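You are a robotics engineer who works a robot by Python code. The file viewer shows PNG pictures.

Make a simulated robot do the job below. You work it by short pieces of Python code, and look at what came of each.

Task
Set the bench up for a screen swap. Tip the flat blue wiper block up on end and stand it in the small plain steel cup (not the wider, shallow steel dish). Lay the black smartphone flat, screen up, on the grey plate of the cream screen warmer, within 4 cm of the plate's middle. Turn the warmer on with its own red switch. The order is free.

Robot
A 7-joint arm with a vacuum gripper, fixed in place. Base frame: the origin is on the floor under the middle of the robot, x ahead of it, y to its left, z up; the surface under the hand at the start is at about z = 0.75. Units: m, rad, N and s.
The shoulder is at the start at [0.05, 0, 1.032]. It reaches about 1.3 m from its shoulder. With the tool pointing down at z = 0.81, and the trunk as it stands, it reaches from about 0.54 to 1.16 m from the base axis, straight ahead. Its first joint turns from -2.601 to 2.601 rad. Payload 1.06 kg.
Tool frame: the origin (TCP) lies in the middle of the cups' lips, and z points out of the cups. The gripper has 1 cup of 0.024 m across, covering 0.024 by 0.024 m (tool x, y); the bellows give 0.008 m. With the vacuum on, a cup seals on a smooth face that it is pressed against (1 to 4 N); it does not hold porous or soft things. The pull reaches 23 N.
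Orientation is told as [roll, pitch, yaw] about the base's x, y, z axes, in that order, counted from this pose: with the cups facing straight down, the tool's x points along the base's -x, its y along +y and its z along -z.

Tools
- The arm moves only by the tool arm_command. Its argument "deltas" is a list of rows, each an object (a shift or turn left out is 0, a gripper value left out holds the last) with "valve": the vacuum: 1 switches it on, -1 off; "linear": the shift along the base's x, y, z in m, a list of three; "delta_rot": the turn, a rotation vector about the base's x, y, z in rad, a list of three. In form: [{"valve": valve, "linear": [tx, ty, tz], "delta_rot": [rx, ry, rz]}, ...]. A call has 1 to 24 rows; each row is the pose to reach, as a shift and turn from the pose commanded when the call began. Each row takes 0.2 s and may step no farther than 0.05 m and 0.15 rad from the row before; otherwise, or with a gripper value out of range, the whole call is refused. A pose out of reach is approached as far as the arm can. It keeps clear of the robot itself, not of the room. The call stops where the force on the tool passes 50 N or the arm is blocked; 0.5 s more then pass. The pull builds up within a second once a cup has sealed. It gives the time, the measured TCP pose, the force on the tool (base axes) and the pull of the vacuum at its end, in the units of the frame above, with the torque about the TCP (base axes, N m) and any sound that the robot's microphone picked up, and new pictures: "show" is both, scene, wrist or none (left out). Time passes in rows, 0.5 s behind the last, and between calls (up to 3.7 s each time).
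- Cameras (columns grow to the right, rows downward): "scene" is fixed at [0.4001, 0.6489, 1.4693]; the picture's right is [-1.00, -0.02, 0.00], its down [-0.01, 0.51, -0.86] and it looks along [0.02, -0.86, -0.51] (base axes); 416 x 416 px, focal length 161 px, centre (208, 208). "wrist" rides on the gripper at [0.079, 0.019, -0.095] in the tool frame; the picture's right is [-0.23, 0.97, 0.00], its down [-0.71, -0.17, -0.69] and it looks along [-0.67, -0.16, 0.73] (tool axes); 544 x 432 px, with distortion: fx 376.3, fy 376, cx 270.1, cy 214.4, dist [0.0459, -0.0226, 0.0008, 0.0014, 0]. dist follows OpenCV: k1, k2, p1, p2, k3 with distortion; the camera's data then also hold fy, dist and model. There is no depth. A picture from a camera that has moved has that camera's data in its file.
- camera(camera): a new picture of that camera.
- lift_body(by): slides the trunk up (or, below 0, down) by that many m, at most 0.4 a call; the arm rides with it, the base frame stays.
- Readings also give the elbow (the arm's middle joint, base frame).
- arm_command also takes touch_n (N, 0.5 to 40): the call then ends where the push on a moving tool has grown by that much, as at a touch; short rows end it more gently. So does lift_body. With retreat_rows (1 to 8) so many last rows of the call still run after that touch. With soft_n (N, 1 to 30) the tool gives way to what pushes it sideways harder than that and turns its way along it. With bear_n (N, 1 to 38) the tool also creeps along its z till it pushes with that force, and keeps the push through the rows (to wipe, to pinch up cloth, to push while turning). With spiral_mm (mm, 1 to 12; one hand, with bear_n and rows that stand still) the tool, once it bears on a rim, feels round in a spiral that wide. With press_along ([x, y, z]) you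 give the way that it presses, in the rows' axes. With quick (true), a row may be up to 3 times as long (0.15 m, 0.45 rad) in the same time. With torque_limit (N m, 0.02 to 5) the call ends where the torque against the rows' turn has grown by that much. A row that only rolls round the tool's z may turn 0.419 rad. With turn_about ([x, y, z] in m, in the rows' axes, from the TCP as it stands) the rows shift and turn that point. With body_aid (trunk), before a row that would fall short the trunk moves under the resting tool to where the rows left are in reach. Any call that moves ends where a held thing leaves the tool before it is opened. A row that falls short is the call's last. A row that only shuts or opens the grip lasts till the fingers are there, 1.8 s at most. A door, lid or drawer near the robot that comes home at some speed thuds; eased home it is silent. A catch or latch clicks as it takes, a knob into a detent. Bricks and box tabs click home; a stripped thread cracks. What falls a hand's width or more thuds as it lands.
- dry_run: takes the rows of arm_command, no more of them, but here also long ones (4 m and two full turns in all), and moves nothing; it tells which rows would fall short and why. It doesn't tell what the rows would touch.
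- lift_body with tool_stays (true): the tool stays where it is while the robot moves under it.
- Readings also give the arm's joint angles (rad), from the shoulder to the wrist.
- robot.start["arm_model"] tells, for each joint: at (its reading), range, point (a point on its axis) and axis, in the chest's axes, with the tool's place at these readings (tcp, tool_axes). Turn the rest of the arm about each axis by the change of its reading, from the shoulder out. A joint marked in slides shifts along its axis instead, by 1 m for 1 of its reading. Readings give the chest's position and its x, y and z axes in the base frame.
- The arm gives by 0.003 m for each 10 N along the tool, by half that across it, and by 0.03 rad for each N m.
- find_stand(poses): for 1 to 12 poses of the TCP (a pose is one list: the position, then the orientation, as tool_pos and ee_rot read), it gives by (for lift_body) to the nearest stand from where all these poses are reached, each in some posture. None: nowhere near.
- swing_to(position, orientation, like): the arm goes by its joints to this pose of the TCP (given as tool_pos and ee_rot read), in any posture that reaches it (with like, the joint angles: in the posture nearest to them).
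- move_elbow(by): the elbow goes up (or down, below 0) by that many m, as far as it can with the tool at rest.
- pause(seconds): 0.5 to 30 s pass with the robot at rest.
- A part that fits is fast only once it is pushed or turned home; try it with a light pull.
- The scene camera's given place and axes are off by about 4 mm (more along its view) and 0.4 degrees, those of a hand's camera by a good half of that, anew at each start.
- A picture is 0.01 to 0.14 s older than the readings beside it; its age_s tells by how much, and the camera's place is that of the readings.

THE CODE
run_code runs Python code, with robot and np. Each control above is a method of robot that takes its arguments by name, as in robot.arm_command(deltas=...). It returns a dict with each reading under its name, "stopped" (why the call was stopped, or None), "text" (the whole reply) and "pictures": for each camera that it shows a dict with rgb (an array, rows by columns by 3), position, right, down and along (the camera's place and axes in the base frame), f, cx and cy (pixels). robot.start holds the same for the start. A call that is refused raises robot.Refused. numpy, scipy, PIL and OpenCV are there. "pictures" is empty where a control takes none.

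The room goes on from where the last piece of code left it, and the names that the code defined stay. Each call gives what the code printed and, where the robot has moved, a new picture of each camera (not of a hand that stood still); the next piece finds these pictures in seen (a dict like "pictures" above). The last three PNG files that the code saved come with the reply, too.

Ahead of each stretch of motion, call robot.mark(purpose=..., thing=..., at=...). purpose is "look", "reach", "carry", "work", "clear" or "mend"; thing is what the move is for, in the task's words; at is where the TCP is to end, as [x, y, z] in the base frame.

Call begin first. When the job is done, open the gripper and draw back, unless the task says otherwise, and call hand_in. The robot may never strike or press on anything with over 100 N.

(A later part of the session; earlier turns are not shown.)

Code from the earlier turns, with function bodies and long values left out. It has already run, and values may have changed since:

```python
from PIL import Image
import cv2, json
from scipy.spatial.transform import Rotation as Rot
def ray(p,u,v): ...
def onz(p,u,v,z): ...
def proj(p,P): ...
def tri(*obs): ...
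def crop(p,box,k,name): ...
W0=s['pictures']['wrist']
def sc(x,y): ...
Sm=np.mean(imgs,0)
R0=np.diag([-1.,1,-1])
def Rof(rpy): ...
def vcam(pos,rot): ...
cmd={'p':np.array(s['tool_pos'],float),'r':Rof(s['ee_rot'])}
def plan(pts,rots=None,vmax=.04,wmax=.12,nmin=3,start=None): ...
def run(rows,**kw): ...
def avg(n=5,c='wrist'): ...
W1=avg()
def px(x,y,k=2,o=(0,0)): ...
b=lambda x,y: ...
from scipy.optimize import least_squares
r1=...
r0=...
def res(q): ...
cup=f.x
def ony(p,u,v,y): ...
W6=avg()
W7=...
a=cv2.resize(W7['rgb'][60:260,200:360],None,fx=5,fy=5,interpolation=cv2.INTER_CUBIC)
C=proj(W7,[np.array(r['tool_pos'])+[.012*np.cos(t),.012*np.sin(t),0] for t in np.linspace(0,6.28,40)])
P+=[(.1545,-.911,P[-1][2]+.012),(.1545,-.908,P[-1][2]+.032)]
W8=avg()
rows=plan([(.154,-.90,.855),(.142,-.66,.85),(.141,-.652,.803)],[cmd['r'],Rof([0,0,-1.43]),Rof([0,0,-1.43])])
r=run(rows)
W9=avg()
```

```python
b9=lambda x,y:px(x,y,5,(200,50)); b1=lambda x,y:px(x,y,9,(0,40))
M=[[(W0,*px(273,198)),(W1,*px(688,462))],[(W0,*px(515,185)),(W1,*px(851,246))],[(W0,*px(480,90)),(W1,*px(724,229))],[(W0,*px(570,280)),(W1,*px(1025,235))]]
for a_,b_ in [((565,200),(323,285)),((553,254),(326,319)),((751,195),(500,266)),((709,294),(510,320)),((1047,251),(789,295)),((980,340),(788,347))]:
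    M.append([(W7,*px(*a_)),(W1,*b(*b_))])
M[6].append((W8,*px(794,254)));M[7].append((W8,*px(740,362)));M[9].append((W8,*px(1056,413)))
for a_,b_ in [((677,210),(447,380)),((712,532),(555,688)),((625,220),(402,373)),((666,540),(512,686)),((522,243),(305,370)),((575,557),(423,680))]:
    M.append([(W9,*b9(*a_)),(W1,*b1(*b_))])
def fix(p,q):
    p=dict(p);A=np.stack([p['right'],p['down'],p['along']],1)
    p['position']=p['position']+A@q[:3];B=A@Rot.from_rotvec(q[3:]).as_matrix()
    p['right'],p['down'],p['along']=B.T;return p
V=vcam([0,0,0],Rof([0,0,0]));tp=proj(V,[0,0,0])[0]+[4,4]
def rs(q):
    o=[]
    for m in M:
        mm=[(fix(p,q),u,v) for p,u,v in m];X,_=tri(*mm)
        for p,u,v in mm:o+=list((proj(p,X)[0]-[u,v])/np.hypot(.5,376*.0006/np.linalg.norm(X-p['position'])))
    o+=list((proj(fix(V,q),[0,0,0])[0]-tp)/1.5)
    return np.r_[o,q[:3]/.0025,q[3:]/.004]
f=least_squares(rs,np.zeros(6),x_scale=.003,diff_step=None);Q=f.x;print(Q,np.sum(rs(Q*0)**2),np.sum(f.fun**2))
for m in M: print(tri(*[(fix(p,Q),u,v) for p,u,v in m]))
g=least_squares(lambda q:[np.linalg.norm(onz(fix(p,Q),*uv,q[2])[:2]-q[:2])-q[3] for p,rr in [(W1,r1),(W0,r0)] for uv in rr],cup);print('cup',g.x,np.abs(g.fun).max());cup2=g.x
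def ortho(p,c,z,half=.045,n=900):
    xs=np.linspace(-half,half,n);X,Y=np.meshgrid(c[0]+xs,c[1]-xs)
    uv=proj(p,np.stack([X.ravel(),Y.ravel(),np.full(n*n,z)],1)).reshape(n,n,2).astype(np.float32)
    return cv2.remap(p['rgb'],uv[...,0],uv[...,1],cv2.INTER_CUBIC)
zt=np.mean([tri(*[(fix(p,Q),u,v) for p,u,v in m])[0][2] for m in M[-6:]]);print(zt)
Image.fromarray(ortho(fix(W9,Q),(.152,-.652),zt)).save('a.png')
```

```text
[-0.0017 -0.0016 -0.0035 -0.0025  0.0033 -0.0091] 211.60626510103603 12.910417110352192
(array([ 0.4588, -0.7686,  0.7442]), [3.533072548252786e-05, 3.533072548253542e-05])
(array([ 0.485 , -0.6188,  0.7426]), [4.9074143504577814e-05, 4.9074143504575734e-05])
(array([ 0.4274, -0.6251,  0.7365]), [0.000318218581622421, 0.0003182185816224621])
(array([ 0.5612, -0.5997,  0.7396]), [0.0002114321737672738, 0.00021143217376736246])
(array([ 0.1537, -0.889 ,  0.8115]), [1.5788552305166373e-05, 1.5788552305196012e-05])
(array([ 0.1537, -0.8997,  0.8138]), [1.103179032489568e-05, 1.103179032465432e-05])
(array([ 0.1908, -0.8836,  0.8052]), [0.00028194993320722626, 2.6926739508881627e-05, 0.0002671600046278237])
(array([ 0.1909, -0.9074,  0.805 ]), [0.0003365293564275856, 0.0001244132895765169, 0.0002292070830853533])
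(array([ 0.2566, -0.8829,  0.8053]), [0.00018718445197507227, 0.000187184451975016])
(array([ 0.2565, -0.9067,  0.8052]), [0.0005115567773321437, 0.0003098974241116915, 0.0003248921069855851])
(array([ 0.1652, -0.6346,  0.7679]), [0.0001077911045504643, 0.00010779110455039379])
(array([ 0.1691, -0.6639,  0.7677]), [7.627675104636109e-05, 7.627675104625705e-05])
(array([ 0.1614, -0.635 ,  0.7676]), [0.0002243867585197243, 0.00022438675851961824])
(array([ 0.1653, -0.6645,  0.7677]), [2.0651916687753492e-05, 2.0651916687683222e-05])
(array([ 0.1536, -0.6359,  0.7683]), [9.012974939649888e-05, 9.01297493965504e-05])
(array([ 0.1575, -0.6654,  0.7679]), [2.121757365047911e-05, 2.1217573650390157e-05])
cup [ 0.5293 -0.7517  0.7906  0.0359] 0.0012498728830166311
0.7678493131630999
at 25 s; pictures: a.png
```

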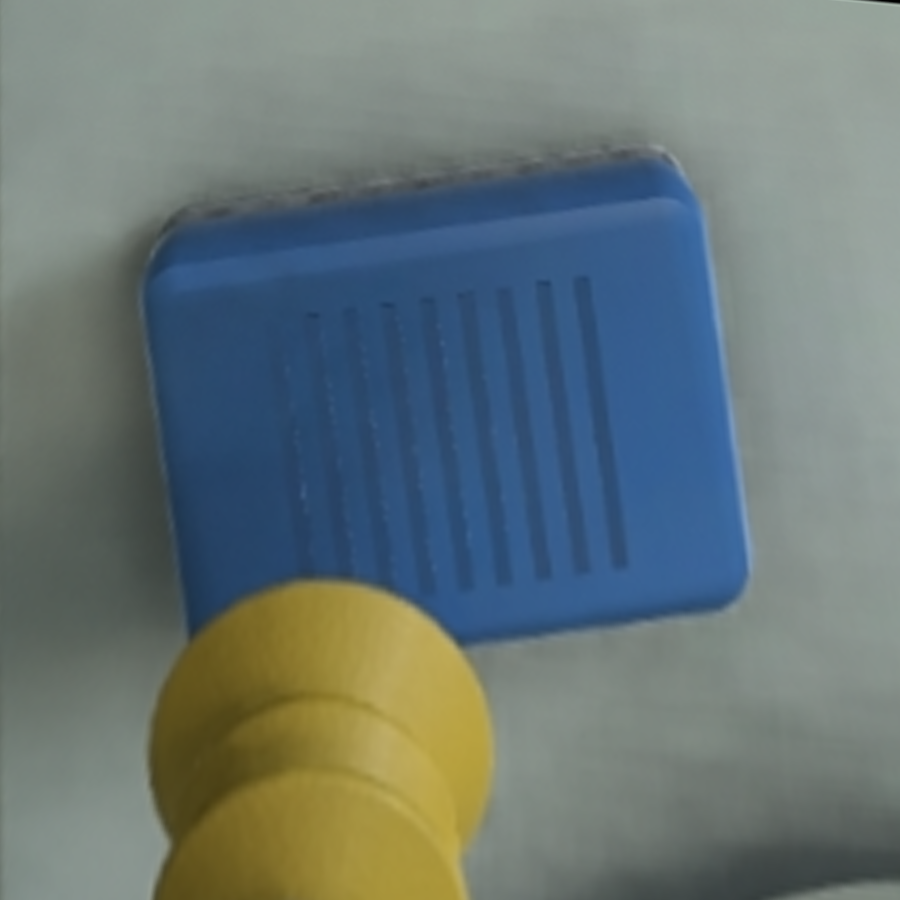

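```python
views=[W0,W1,W7,W8,W9];vi={id(p):i for i,p in enumerate(views)}
def fx(p,q): return fix(p,q[:6]+q[6+6*vi[id(p)]:12+6*vi[id(p)]])
zp={0:.752,1:.753,2:.752,3:.751}
def rs(q):
    o=[]
    for i,m in enumerate(M):
        mm=[(fx(p,q),u,v) for p,u,v in m];X,_=tri(*mm)
        if i in zp:
            X=np.mean([onz(p,u,v,zp[i]) for p,u,v in mm],0)
        for p,u,v in mm:o+=list((proj(p,X)[0]-[u,v])/.6)
    o+=list((proj(fix(V,q[:6]),[0,0,0])[0]-tp)/1.5)
    return np.r_[o,q[:3]/.0025,q[3:6]/.004,q[6:]/np.tile([.0007]*3+[.0012]*3,5)]
f=least_squares(rs,np.zeros(36),x_scale=.003);QQ=f.x;Q=QQ[:6];print(QQ.reshape(6,6),np.sum(f.fun**2))
for m in M: print(tri(*[(fx(p,QQ),u,v) for p,u,v in m])[0])
g=least_squares(lambda q:[np.linalg.norm(onz(fx(p,QQ),*uv,q[2])[:2]-q[:2])-q[3] for p,rr in [(W1,r1),(W0,r0)] for uv in rr],cup);print('cup',g.x,np.abs(g.fun).max());cup2=g.x
zt=np.mean([tri(*[(fx(p,QQ),u,v) for p,u,v in m])[0][2] for m in M[-6:]]);print(zt)
F9=fx(W9,QQ)
print('mid rib',onz(F9,*b9(470,255),zt),onz(F9,*b9(531,566),zt))
print('foot',onz(F9,*b9(150,158),.75),onz(F9,*b9(780,18),.75))
Image.fromarray(ortho(F9,(.152,-.652),zt)).save('a.png')
```

```text
[[-0.0015 -0.0015 -0.0014 -0.0024  0.0026 -0.0035]
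 [ 0.0001 -0.0003 -0.0001  0.0005  0.      0.    ]
 [ 0.0004  0.001  -0.0001 -0.001   0.0005 -0.0001]
 [-0.0003 -0.0003  0.0004  0.0002 -0.0003 -0.0001]
 [ 0.0001 -0.0001 -0.0003  0.      0.0001 -0.0001]
 [-0.0001 -0.0002 -0.0001  0.0001 -0.     -0.    ]] 12.877017659565361
[ 0.4549 -0.7622  0.7535]
[ 0.4802 -0.6163  0.7539]
[ 0.4245 -0.6222  0.7477]
[ 0.5539 -0.5981  0.7512]
[ 0.1539 -0.8901  0.8104]
[ 0.1539 -0.9007  0.8128]
[ 0.1911 -0.8848  0.8043]
[ 0.1911 -0.9084  0.8041]
[ 0.2566 -0.8847  0.8042]
[ 0.2565 -0.9082  0.8044]
[ 0.1656 -0.6369  0.7647]
[ 0.1694 -0.6666  0.7646]
[ 0.1617 -0.6374  0.7644]
[ 0.1655 -0.6672  0.7644]
[ 0.1539 -0.6383  0.765 ]
[ 0.1576 -0.6681  0.7646]
cup [ 0.5234 -0.7463  0.7987  0.0349] 0.001057193270410442
0.7646027052432811
mid rib [ 0.1499 -0.6391  0.7646] [ 0.1538 -0.6687  0.7646]
foot [ 0.1244 -0.6356  0.75  ] [ 0.175  -0.6292  0.75  ]
at 25 s; pictures: a.png
```

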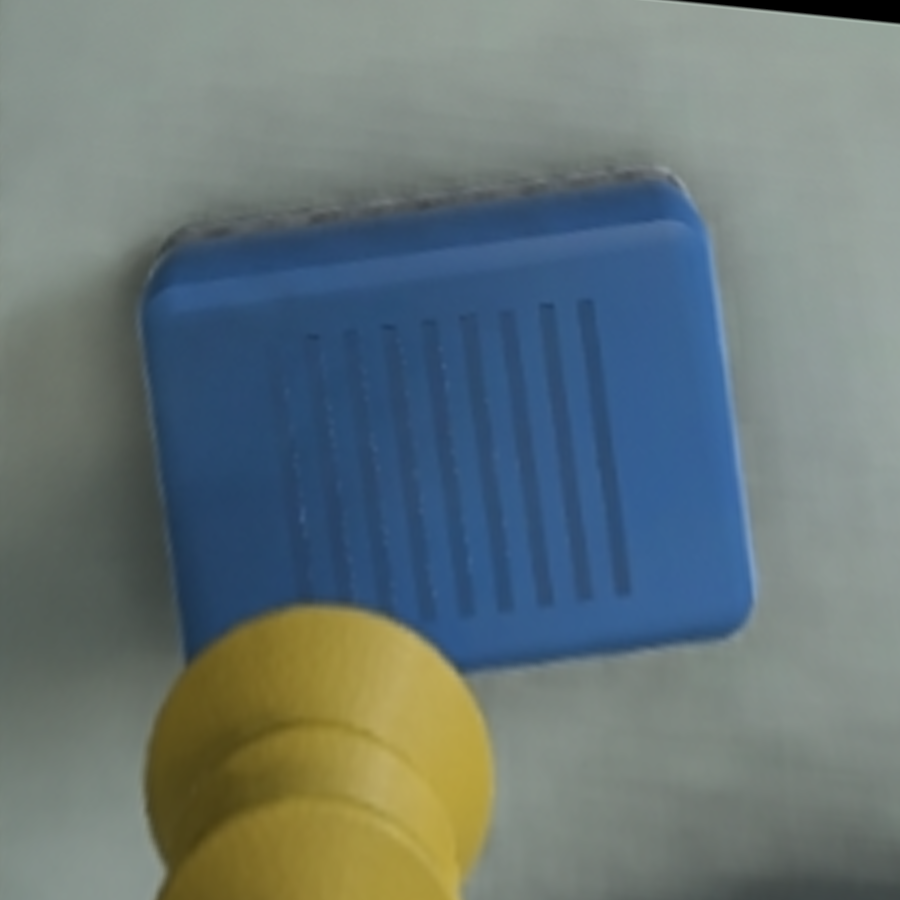

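```python
VF=fix(V,Q)
def ring(pts):
    g=least_squares(lambda q:[np.linalg.norm(onz(VF,*px(*xy),q[0])[:2])-q[1] for xy in pts],[.03,.01]);return g.x,np.abs(g.fun).max()
print('body',ring([(385,672),(410,643),(450,616),(500,601),(560,597),(620,601),(680,621),(715,650),(732,680)]))
print('lip',ring([(477,385),(490,352),(520,333),(555,327),(595,337),(618,360),(626,388)]))
print('bel',ring([(489,438),(505,407),(552,393),(598,407),(617,440)]))
print('st1',ring([(497,520),(510,494),(553,480),(597,494),(610,520)]))
print('st3',ring([(494,585),(510,560),(555,547),(600,560),(616,585)]))
def ik(p,rot,prev=None):
    T=rot.as_matrix()@R0;w=np.array(p)-.193*T[:,2];d=w-[.049,0,1.0325]
    j1=-np.arctan2(d[1],d[0]);el=np.arctan2(d[2],np.hypot(*d[:2]))
    a=d/np.linalg.norm(d);ax=np.array([-np.sin(j1),-np.cos(j1),0]);up=np.cross(ax,a)
    z=T[:,2];j6=-np.arccos(z@a);e=z-(z@a)*a;e/=np.linalg.norm(e)
    j5=np.arctan2(np.cross(-up,e)@a,-up@e);ax2=Rot.from_rotvec(a*j5).apply(ax)
    j7=np.arctan2(np.cross(-ax2,T[:,1])@z,-ax2@T[:,1])
    return np.array([j1,el+np.pi/2,np.linalg.norm(d),j5,j6,j7]),w
print(ik(cmd['p'],cmd['r']))
def side(head,tilt):
    z=np.array([np.cos(head)*np.cos(tilt),np.sin(head)*np.cos(tilt),-np.sin(tilt)])
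    y=np.array([0,0,-1.]);y-=(y@z)*z;y/=np.linalg.norm(y)
    return Rot.from_matrix(np.stack([np.cross(y,z),y,z],1)@R0.T)
head=np.radians(-97);Rf=side(head,np.radians(9));hv=np.array([np.cos(head),np.sin(head),0])
Rg=Rof([0,0,-1.44]);pg=np.array([.1404,-.6554,.7645])
rv=(Rf*Rg.inv()).as_rotvec();print(rv,np.linalg.norm(rv))
mid=lambda t:Rot.from_rotvec(rv*t)*Rg
pc=np.r_[cup2[:2],0]
rows=plan([pg+[0,0,.09],(.33,-.68,.905),pc+[0,0,.905],pc+[0,0,.858]],[Rg,mid(.5),Rf,Rf],start={'p':pg,'r':Rg},wmax=.13)
for q in rows: print(pg+q['linear'],*ik(pg+q['linear'],Rot.from_rotvec(q['delta_rot'])*Rg))
print(robot.dry_run(deltas=[{'linear':(pg+q['linear']-cmd['p']).tolist(),'delta_rot':(Rot.from_rotvec(q['delta_rot'])*Rg*cmd['r'].inv()).as_rotvec().tolist()} for q in rows[-24:]])['text'],len(rows))
```

```text
body (array([0.0539, 0.0203]), np.float64(0.0013378346022698204))
lip (array([0.0969, 0.084 ]), np.float64(1.5686653365154513e-10))
bel (array([0.0112, 0.0103]), np.float64(0.0011578366310881615))
st1 (array([0.027 , 0.0082]), np.float64(0.0010241645482212429))
st3 (array([0.0385, 0.0081]), np.float64(0.001091933318866825))
(array([ 1.4306,  1.5154,  0.6595,  0.    , -1.5154, -0.0006]), array([ 0.141, -0.652,  0.996]))
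[-1.0686  1.0595  1.0787] 1.8515361667721661
[ 0.1409 -0.6555  0.7775] [ 1.431   1.4774  0.6645 -0.0017 -1.4762  0.0077] [ 0.1412 -0.6552  0.9705]
[ 0.1456 -0.6561  0.8032] [ 1.4198  1.5158  0.6617 -0.0166 -1.5034  0.0064] [ 0.1484 -0.6532  0.9961]
[ 0.1636 -0.6584  0.8377] [ 1.3771  1.5668  0.6577 -0.0744 -1.5127 -0.0007] [ 0.1756 -0.6454  1.0298]
[ 0.1896 -0.6618  0.8605] [ 1.3161  1.5973  0.6548 -0.1605 -1.4866 -0.0117] [ 0.2139 -0.6335  1.0499]
[ 0.2156 -0.6652  0.8735] [ 1.2563  1.6098  0.6534 -0.2496 -1.4462 -0.0211] [ 0.251  -0.6209  1.058 ]
[ 0.2417 -0.6686  0.8815] [ 1.1986  1.6116  0.6532 -0.3412 -1.3994 -0.0281] [ 0.2864 -0.608   1.0592]
[ 0.2679 -0.6725  0.8877] [ 1.1437  1.6079  0.6548 -0.4351 -1.3508 -0.0333] [ 0.3201 -0.5956  1.0568]
[ 0.2941 -0.6773  0.893 ] [ 1.0925  1.6001  0.6583 -0.531  -1.3014 -0.0371] [ 0.3519 -0.5842  1.0518]
[ 0.3203 -0.6829  0.8973] [ 1.0453  1.5886  0.6637 -0.6289 -1.2511 -0.0395] [ 0.3819 -0.5741  1.0443]
[ 0.3467 -0.6892  0.9006] [ 1.0028  1.5739  0.6707 -0.7288 -1.1998 -0.0402] [ 0.4098 -0.5654  1.0346]
[ 0.3731 -0.6963  0.9031] [ 0.9651  1.5565  0.6795 -0.831  -1.1473 -0.0387] [ 0.4358 -0.5586  1.0228]
[ 0.3996 -0.7043  0.9045] [ 0.9325  1.5369  0.6898 -0.9358 -1.0937 -0.0347] [ 0.4598 -0.5537  1.0091]
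[ 0.4262 -0.713   0.905 ] [ 0.905   1.5158  0.7017 -1.0438 -1.0392 -0.0273] [ 0.4818 -0.551   0.9939]
[ 0.4528 -0.7221  0.904 ] [ 0.8821  1.4928  0.7148 -1.1566 -0.9839 -0.0148] [ 0.5019 -0.5502  0.9768]
[ 0.4794 -0.7312  0.9   ] [ 0.8636  1.4665  0.7291 -1.2767 -0.9283  0.0067] [ 0.5201 -0.5513  0.9566]
[ 0.506  -0.7404  0.8894] [ 0.8491  1.4327  0.7453 -1.4101 -0.8733  0.0448] [ 0.5367 -0.5542  0.9299]
[ 0.5214 -0.7456  0.8708] [ 0.8425  1.3979  0.7573 -1.5051 -0.8427  0.0916] [ 0.5455 -0.5567  0.9022]
[ 0.5234 -0.7463  0.858 ] [ 0.8417  1.38    0.7609 -1.5302 -0.8382  0.1161] [ 0.5467 -0.5571  0.8882]
every row is in reach 18
at 25 s; pictures: scene, wrist
```

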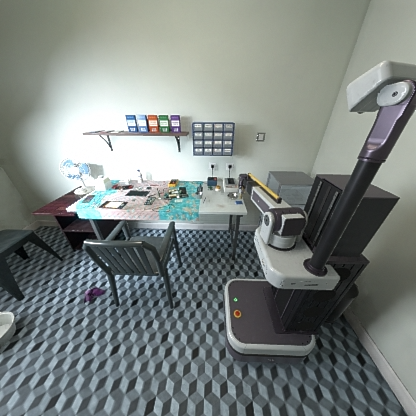

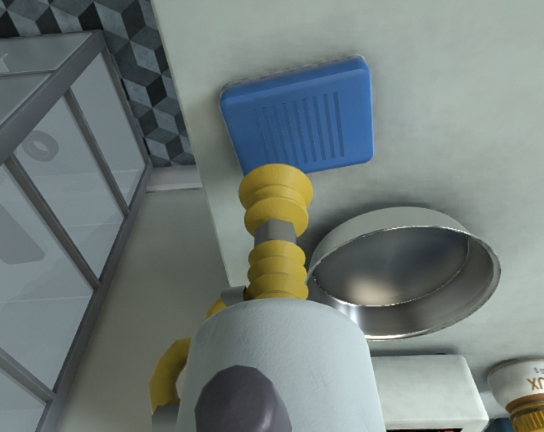

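```python
robot.mark(purpose='reach',thing='blue wiper block',at=pg.tolist())
zs=[.798,.793,.788,.783,.778,.774,.771,.7685,.766,.764,.762,.760,.758,.756]
rows=[]
for i,z in enumerate(zs):
    t=min(1,(i+1)/4)
    rows.append({'valve':1 if i>=4 else -1,'linear':[*((pg[:2]-cmd['p'][:2])*t),z-cmd['p'][2]],'delta_rot':((Rg*cmd['r'].inv()).as_rotvec()*t).tolist()})
r=run(rows,touch_n=2.5)
W10=avg();crop(W10,(140,70,460,330),3,'a.png')
```

```text
time: 27.7
tool_pos: [0.1394, -0.6561, 0.7633]
ee_rot: [-0.001, -0.001, -1.438]
wrist_force: [-0.6, 0.1, 0.4]
ft_torque: [0.01, 0.0, 0.02]
pull: 22.5
joint angles: [1.433, 1.457, 0.101, 0.086, 0.0, -1.457, 0.005]
elbow: [0.1275, -0.5564, 0.9665]
joints allow a turn about the tool's z of: [2.967, -2.967]
trunk travel left (down, up): [-0.527, 0.183]
chest position: [-0.0009, 0.0005, 1.0324]
chest axes: [[1.0, 0.0, 0.0], [0.0, 1.0, 0.0], [0.0, 0.0, 1.0]]
stops so far: 1
stopped in row 13: the force on the tool changed by as much as was asked; the commanded pose now lies on the row's line, as far along as the tool got
at 28 s; pictures: scene, wrist, a.png
```

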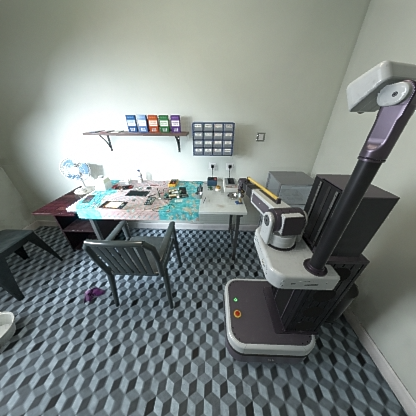

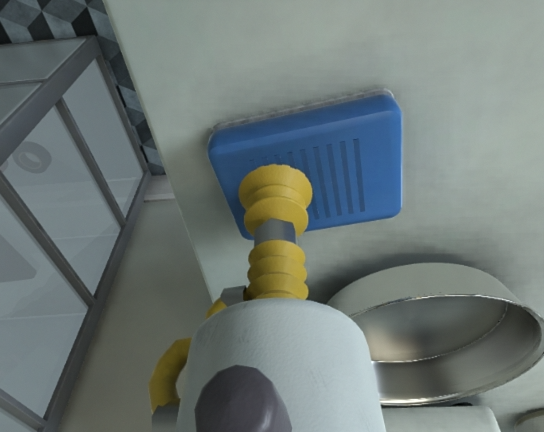

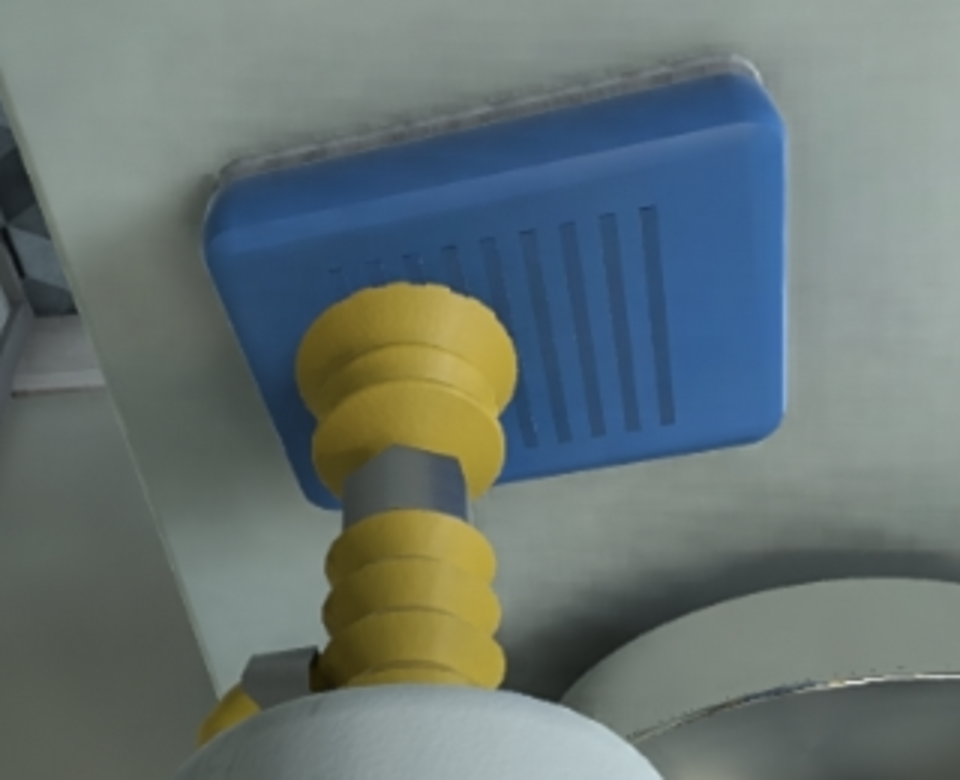

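```python
F10=fix(W10,Q);Tg=Rof(r['ee_rot']).as_matrix()@R0;p0=np.array(r['tool_pos'])
for xy in [(205,250),(310,505),(785,130),(785,425),(648,207),(668,424)]: print(Tg.T@(onz(F10,*px(*xy,3,(140,70)),.763)-p0))
pt=pc+hv*.003
robot.mark(purpose='carry',thing='blue wiper block',at=(pt+[0,0,.803]).tolist())
rows=plan([cmd['p']+[0,0,.09],(.33,-.68,.9),pt+[0,0,.905],pt+[0,0,.858]],[Rg,mid(.52),Rf,Rf],wmax=.115)
print(len(rows))
r=run(rows)
W11=avg();crop(W11,(0,0,544,432),2,'a.png');crop(avg(6,'scene'),(180,165,240,220),15,'b.png')
```

```text
[ 0.0206 -0.0149  0.0003]
[-0.0186 -0.0151  0.0003]
[0.0206 0.0425 0.0002]
[-0.0182  0.0426  0.0003]
[0.0152 0.0295 0.0003]
[-0.0149  0.0295  0.0003]
20
time: 32.1
tool_pos: [0.524, -0.7493, 0.8589]
ee_rot: [-1.417, -0.002, -0.126]
wrist_force: [1.8, -0.3, -0.4]
ft_torque: [-0.01, 0.0, 0.02]
pull: 22.8
joint angles: [0.843, 1.382, 0.148, 0.134, -1.531, -0.84, 0.119]
elbow: [0.4819, -0.4848, 0.9067]
joints allow a turn about the tool's z of: [2.793, -3.142]
trunk travel left (down, up): [-0.527, 0.183]
chest position: [-0.0009, 0.0006, 1.0325]
chest axes: [[1.0, 0.0, 0.0], [0.0, 1.0, -0.0001], [0.0, 0.0001, 1.0]]
stops so far: 1
at 32 s; pictures: scene, wrist, a.png, b.png
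```

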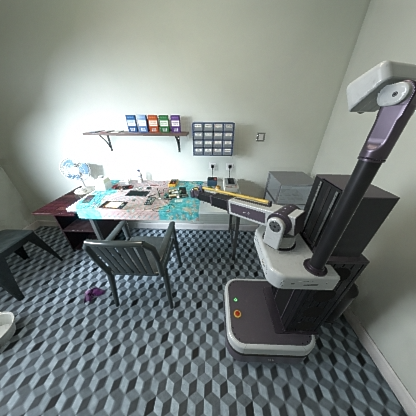

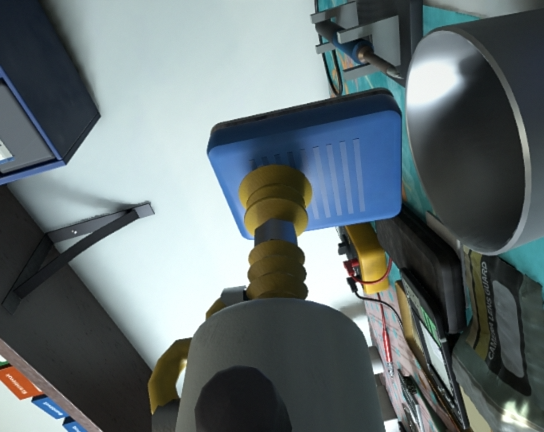

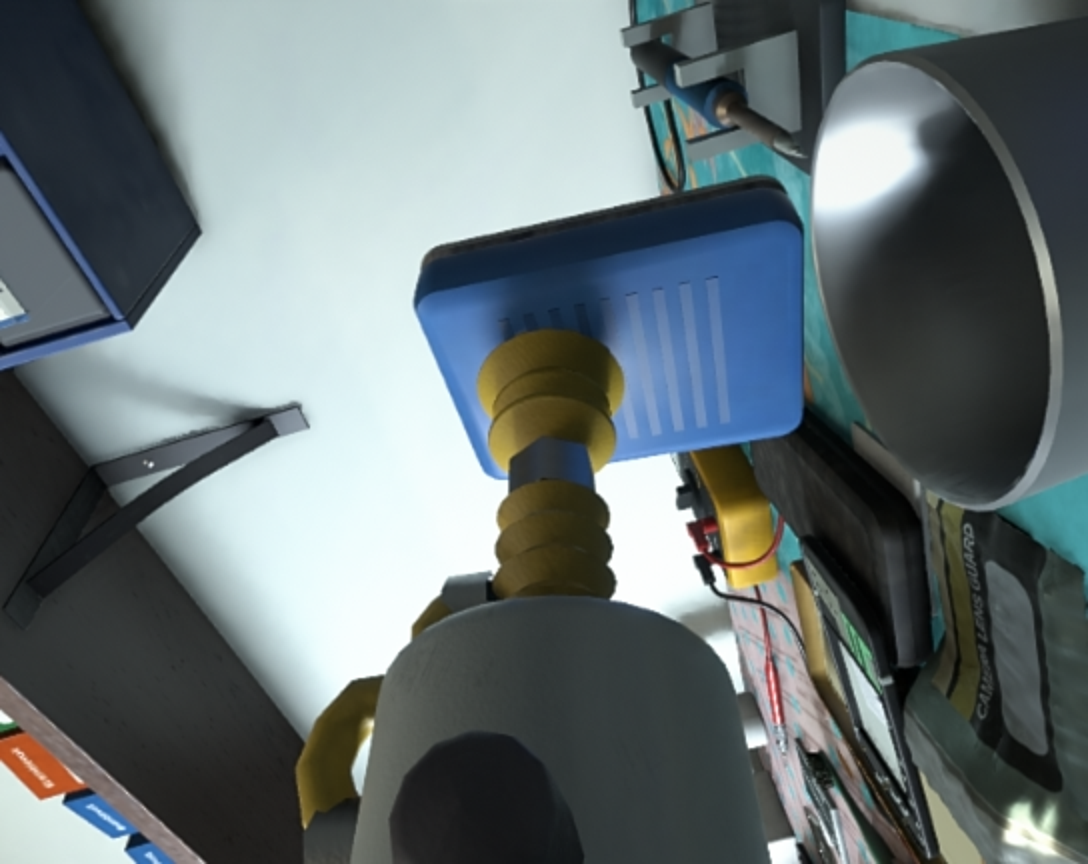

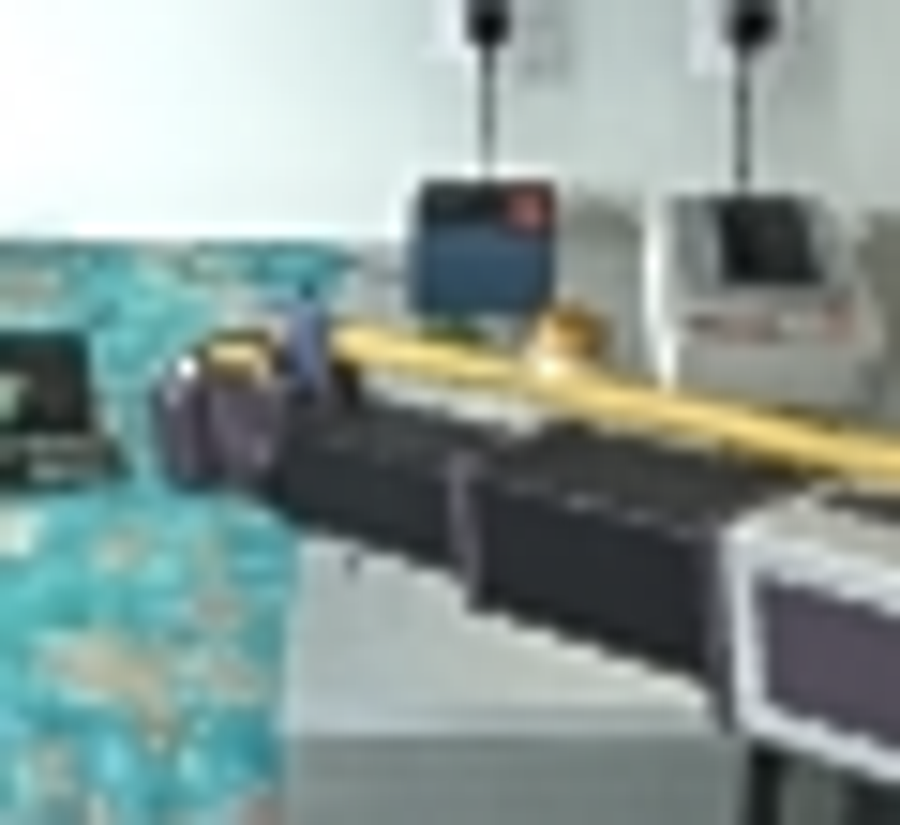

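```python
F11=fix(W11,Q)
r11=[px(*xy) for xy in [(890,58),(940,76),(985,125),(1025,200),(1050,290),(1057,380),(1046,445),(1022,488),(985,507),(945,494),(900,458),(858,405),(826,310),(813,220),(818,145),(845,80)]]
g=least_squares(lambda q:[np.linalg.norm(onz(F11,*uv,cup2[2])[:2]-q[:2])-q[2] for uv in r11],[.52,-.75,.035]);print(g.x,np.abs(g.fun).max())
def circ(q,n=720):
    t=np.linspace(0,2*np.pi,n);return np.stack([q[0]+q[3]*np.cos(t),q[1]+q[3]*np.sin(t),np.full(n,q[2])],1)
g=least_squares(lambda q:[np.linalg.norm(onz(p,*uv,q[2])[:2]-q[:2])-q[3] for p,rr in [(fx(W1,QQ),r1),(fx(W0,QQ),r0),(F11,r11)] for uv in rr],cup2);print(g.x,np.abs(g.fun).max());cup3=g.x
a=cv2.resize(W11['rgb'],None,fx=2,fy=2,interpolation=cv2.INTER_CUBIC)
def dr(a,p,P,c): cv2.polylines(a,[((proj(p,P)+.5)*2-.5).astype(np.int32)],True,c,1)
dr(a,F11,circ(cup3),(0,255,0))
T=Rof(r['ee_rot']).as_matrix()@R0;p0=np.array(r['tool_pos'])
for z in (0.0003,.0135):
    B=np.array([[x,y,z] for x,y in [(-.0215,-.0152),(.0215,-.0152),(.0215,.0428),(-.0215,.0428)]])@T.T+p0
    dr(a,F11,B,(255,0,0));print(B,np.linalg.norm(B[:,:2]-cup3[:2],axis=1))
Image.fromarray(a).save('a.png')
# outer wall taper from the silhouette
for xy in [(920,50),(1000,35),(1085,19)]:
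    o,d=ray(F11,*px(*xy));t=-(o[:2]-cup3[:2])@d[:2]/(d[:2]@d[:2]);P=o+t*d;print(P[2],np.linalg.norm(P[:2]-cup3[:2]))
```

```text
[ 0.5237 -0.7502  0.0357] 0.0017022778290851845
[ 0.5214 -0.745   0.8011  0.0345] 0.0018303073585423102
[[ 0.545  -0.7546  0.8739]
 [ 0.5023 -0.7492  0.8738]
 [ 0.5035 -0.7404  0.8165]
 [ 0.5462 -0.7458  0.8166]] [0.0254 0.0196 0.0185 0.0248]
[[ 0.5433 -0.7675  0.8719]
 [ 0.5007 -0.7621  0.8718]
 [ 0.5019 -0.7533  0.8145]
 [ 0.5446 -0.7587  0.8146]] [0.0315 0.0269 0.0212 0.0269]
0.7950712949572118 0.03454526700235178
0.7838079207382309 0.03330308617380601
0.7718523806917036 0.032019406680618104
at 32 s; pictures: a.png
```

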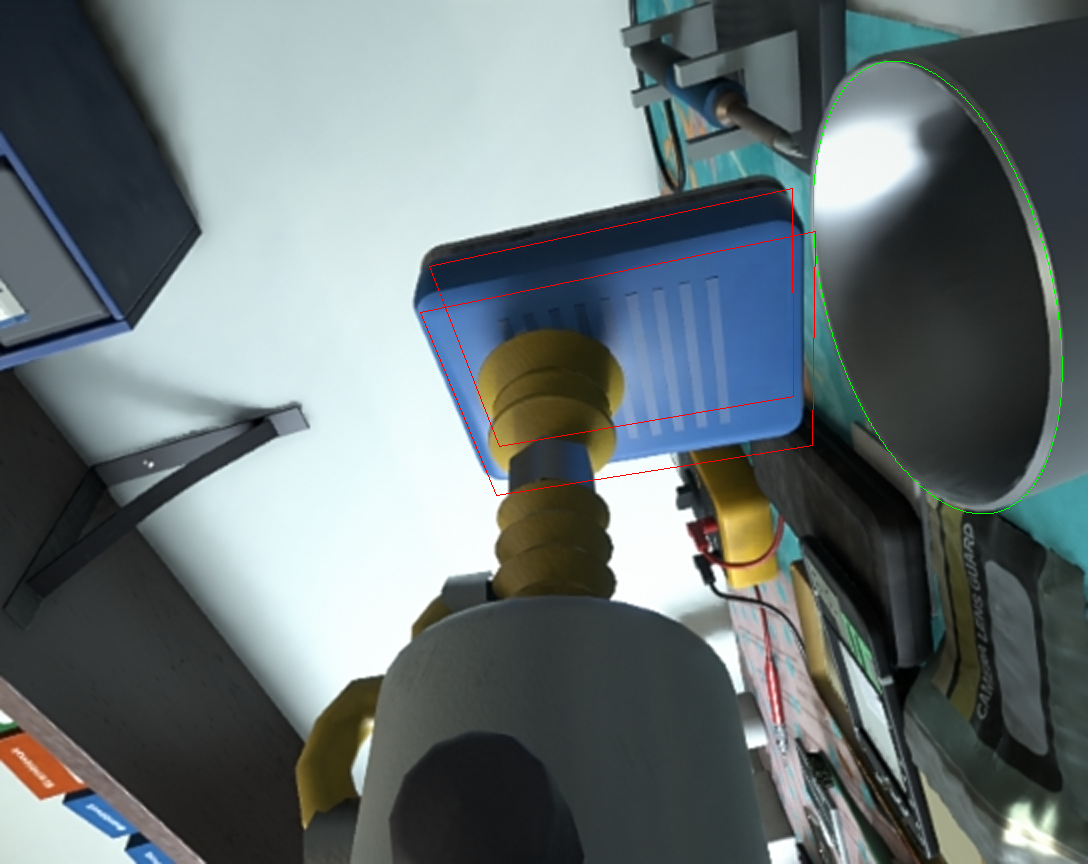

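```python
Rf2=side(head,np.radians(10.5));tgt=np.array([.5218,-.7485,.804])
robot.mark(purpose='carry',thing='blue wiper block',at=tgt.tolist())
zs=list(np.arange(.853,.812,-.005))+[.8095,.807,.8053,.804]
rows=[]
for i,z in enumerate(zs):
    t=min(1,(i+1)/3);t2=min(1,(i+1)/8)
    rows.append({'linear':[*((tgt[:2]-cmd['p'][:2])*t),z-cmd['p'][2]],'delta_rot':((Rf2*cmd['r'].inv()).as_rotvec()*t2).tolist()})
r=run(rows,touch_n=2)
W12=avg();a=cv2.resize(W12['rgb'],None,fx=2,fy=2,interpolation=cv2.INTER_CUBIC)
dr(a,fix(W12,Q),circ(cup3),(0,255,0));Image.fromarray(a).save('a.png')
```

```text
time: 35.2
tool_pos: [0.5228, -0.7481, 0.8054]
ee_rot: [-1.389, 0.0, -0.126]
wrist_force: [0.7, -0.7, -0.4]
ft_torque: [0.0, 0.01, 0.02]
pull: 23.1
joint angles: [0.845, 1.319, 0.154, 0.14, -1.553, -0.834, 0.176]
elbow: [0.4839, -0.4871, 0.8662]
joints allow a turn about the tool's z of: [2.793, -3.142]
trunk travel left (down, up): [-0.527, 0.183]
chest position: [-0.0009, 0.0006, 1.0325]
chest axes: [[1.0, 0.0, 0.0], [0.0, 1.0, -0.0001], [0.0, 0.0001, 1.0]]
stops so far: 1
at 35 s; pictures: scene, wrist, a.png
```

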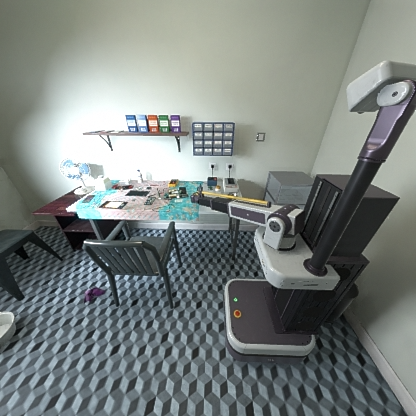

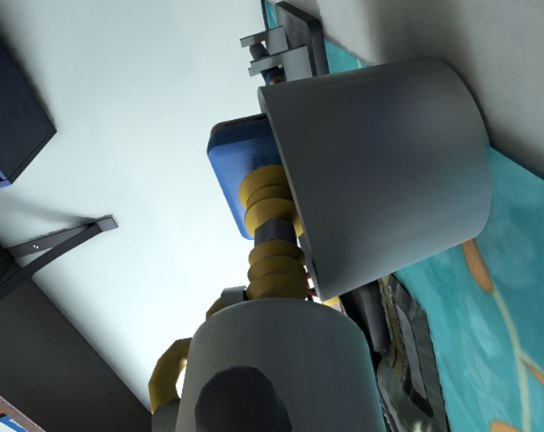

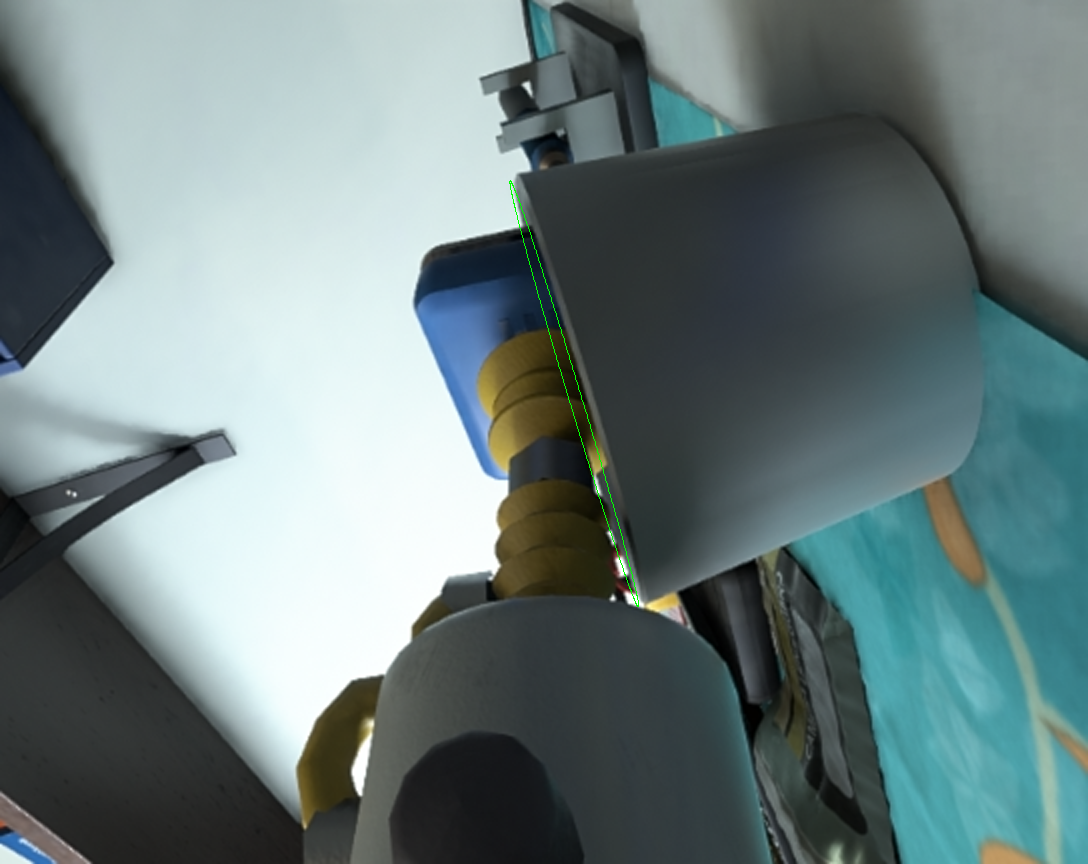

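```python
end=np.array([.515,-.675,.93])
robot.mark(purpose='clear',thing='blue wiper block',at=end.tolist())
r=run([{'valve':-1},{'valve':-1}])
W13=avg();crop(W13,(0,0,544,432),2,'a.png')
```

```text
time: 36.2
tool_pos: [0.5228, -0.7482, 0.8053]
ee_rot: [-1.389, 0.0, -0.126]
wrist_force: [-0.2, -0.4, 0.1]
mean force: [-0.02, 0.09, 0.15]
ft_torque: [0.0, 0.01, -0.01]
pull: 0.0
joint angles: [0.845, 1.319, 0.154, 0.14, -1.553, -0.834, 0.176]
elbow: [0.4839, -0.4871, 0.8662]
joints allow a turn about the tool's z of: [2.793, -3.142]
trunk travel left (down, up): [-0.527, 0.183]
chest position: [-0.0009, 0.0004, 1.0325]
chest axes: [[1.0, 0.0, 0.0], [0.0, 1.0, 0.0001], [0.0, -0.0001, 1.0]]
stops so far: 1
at 36 s; pictures: scene, wrist, a.png
```

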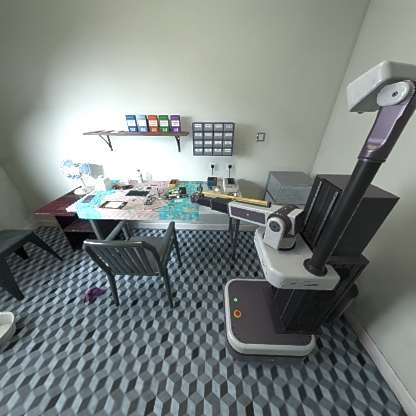

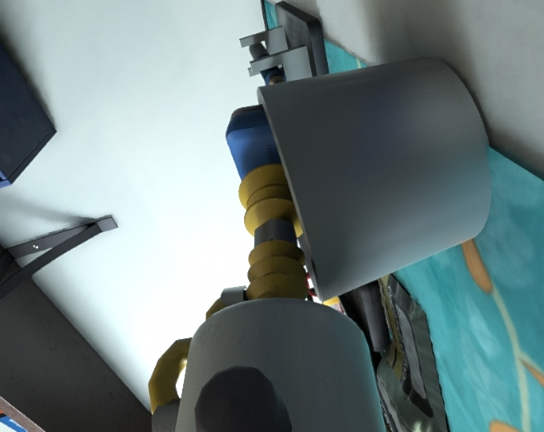

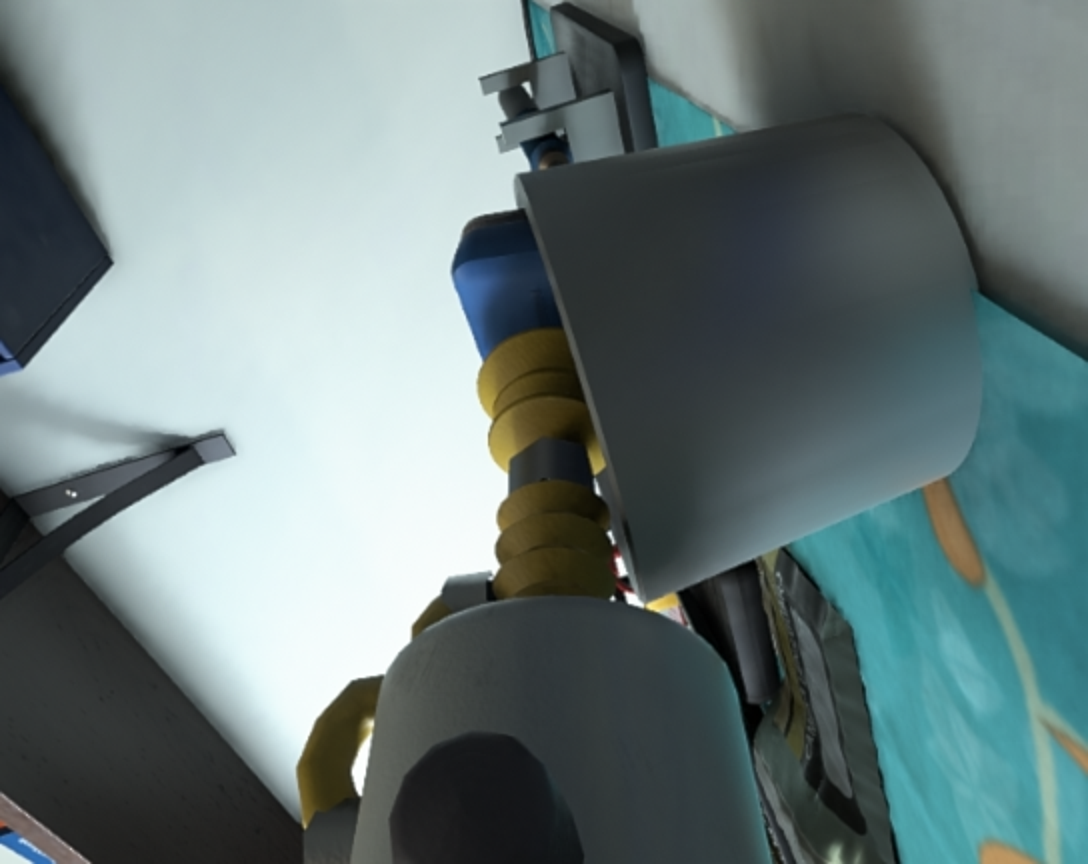

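```python
end=np.array([.465,-.645,.915])
robot.mark(purpose='clear',thing='blue wiper block',at=end.tolist())
rows=plan([cmd['p']-hv*.012+[0,0,.06],end],vmax=.025)
for q in rows[:4]: print(q['linear'])
r=run(rows)
W14=avg();a=cv2.resize(W14['rgb'],None,fx=2,fy=2,interpolation=cv2.INTER_CUBIC)
dr(a,fix(W14,Q),circ(cup3),(0,255,0));Image.fromarray(a).rotate(-90,expand=True).save('a.png')
SE=avg(8,'scene')
im=np.vstack([Sm.round().astype(np.uint8)[165:218,160:255],SE['rgb'][165:218,160:255]])
Image.fromarray(im).resize((950,1060),Image.BICUBIC).save('b.png')
F8=fix(W8,Q);F6=fix(W6,Q)
print('plate near-right',onz(F8,*px(997,545),.815),'far-left',onz(F6,*px(253,600),.815))
print('phone near-right',onz(F8,*px(872,585),.824),'far-left',onz(F6,*px(336,606),.824))
```

```text
[-6.297872999994671e-05, 0.0018903301350925768, 0.007780424219245333]
[-0.0016351722740373987, 0.00749743706675653, 0.022679243640679848]
[-0.006954412889368225, 0.019441102117360196, 0.04278207682399025]
[-0.014720545391274523, 0.03409765933589117, 0.06013776162021084]
time: 38.4
tool_pos: [0.466, -0.6444, 0.916]
ee_rot: [-1.389, 0.0, -0.126]
wrist_force: [1.0, 0.7, 0.8]
ft_torque: [0.0, 0.01, 0.03]
pull: 0.0
joint angles: [0.803, 1.443, 0.086, 0.073, -1.44, -0.883, 0.017]
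elbow: [0.4214, -0.3845, 0.9621]
joints allow a turn about the tool's z of: [2.967, -2.967]
trunk travel left (down, up): [-0.527, 0.183]
chest position: [-0.0009, 0.0005, 1.0325]
chest axes: [[1.0, 0.0, 0.0], [0.0, 1.0, 0.0], [0.0, 0.0, 1.0]]
stops so far: 1
plate near-right [ 0.2575 -0.9371  0.815 ] far-left [ 0.1388 -1.125   0.815 ]
phone near-right [ 0.2299 -0.9448  0.824 ] far-left [ 0.1607 -1.1096  0.824 ]
at 38 s; pictures: scene, wrist, a.png, b.png
```

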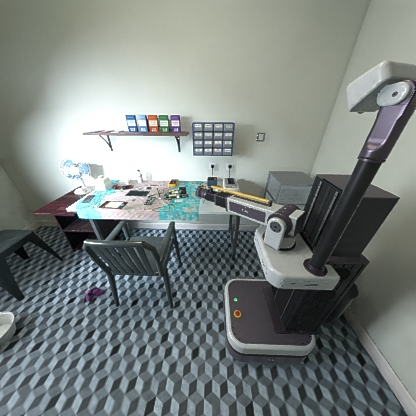

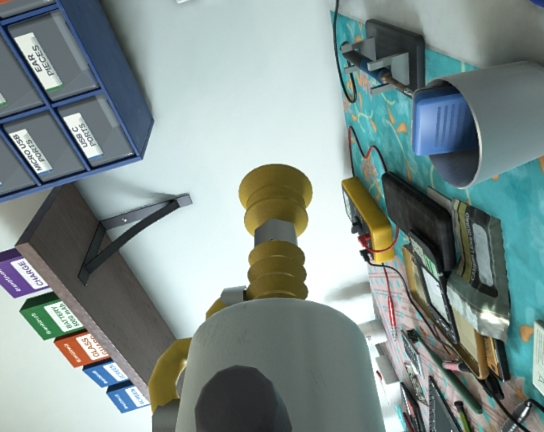

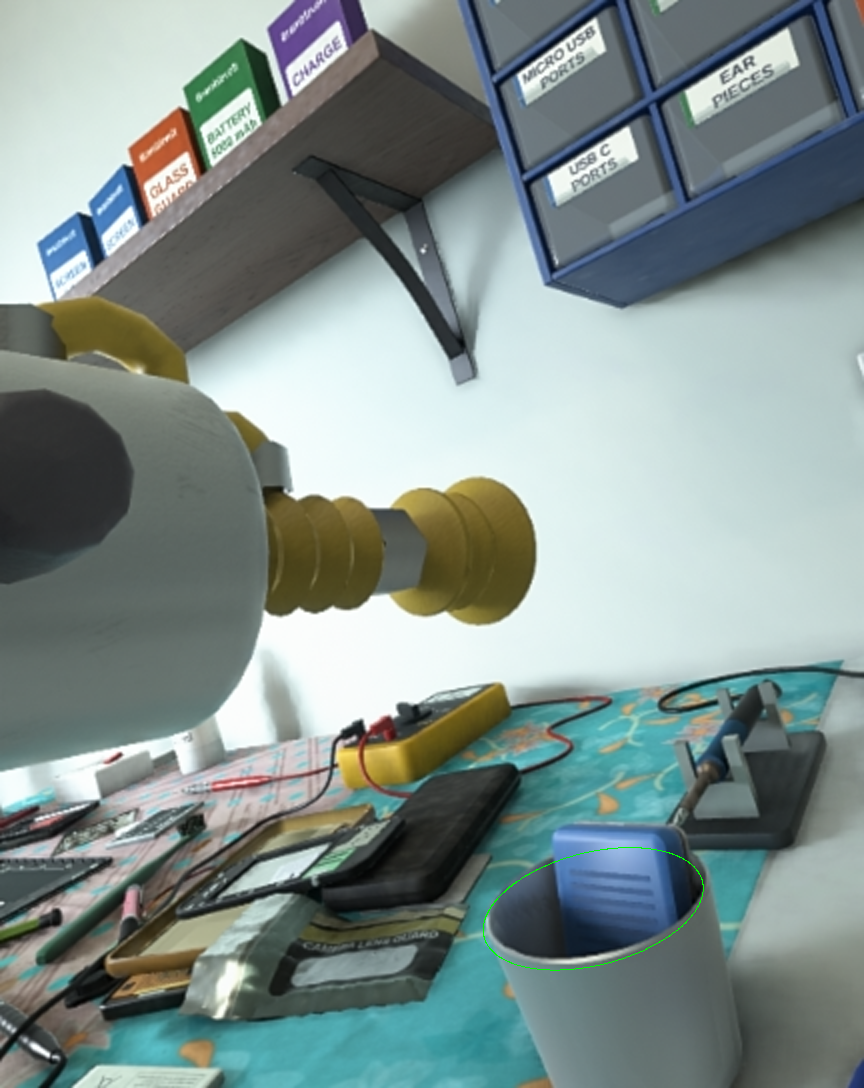

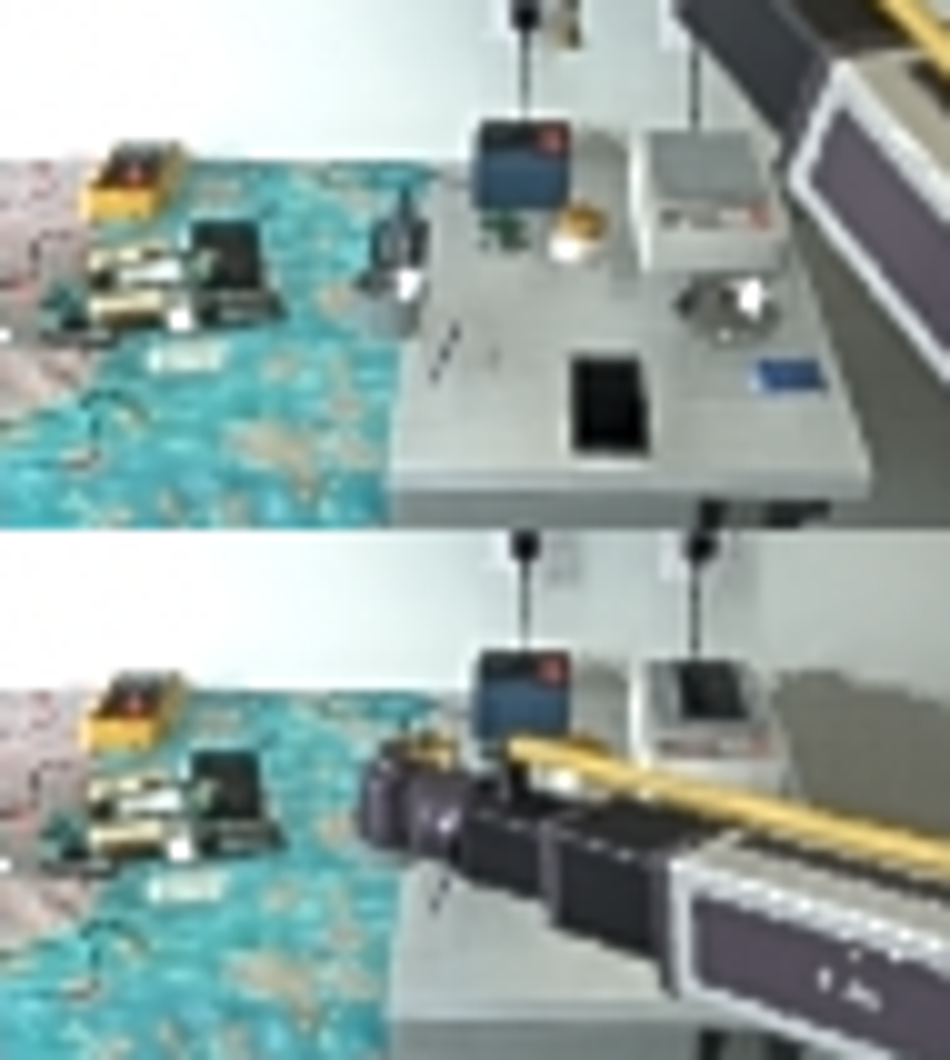

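Request:
hand_in()

```text
Handed in.
```

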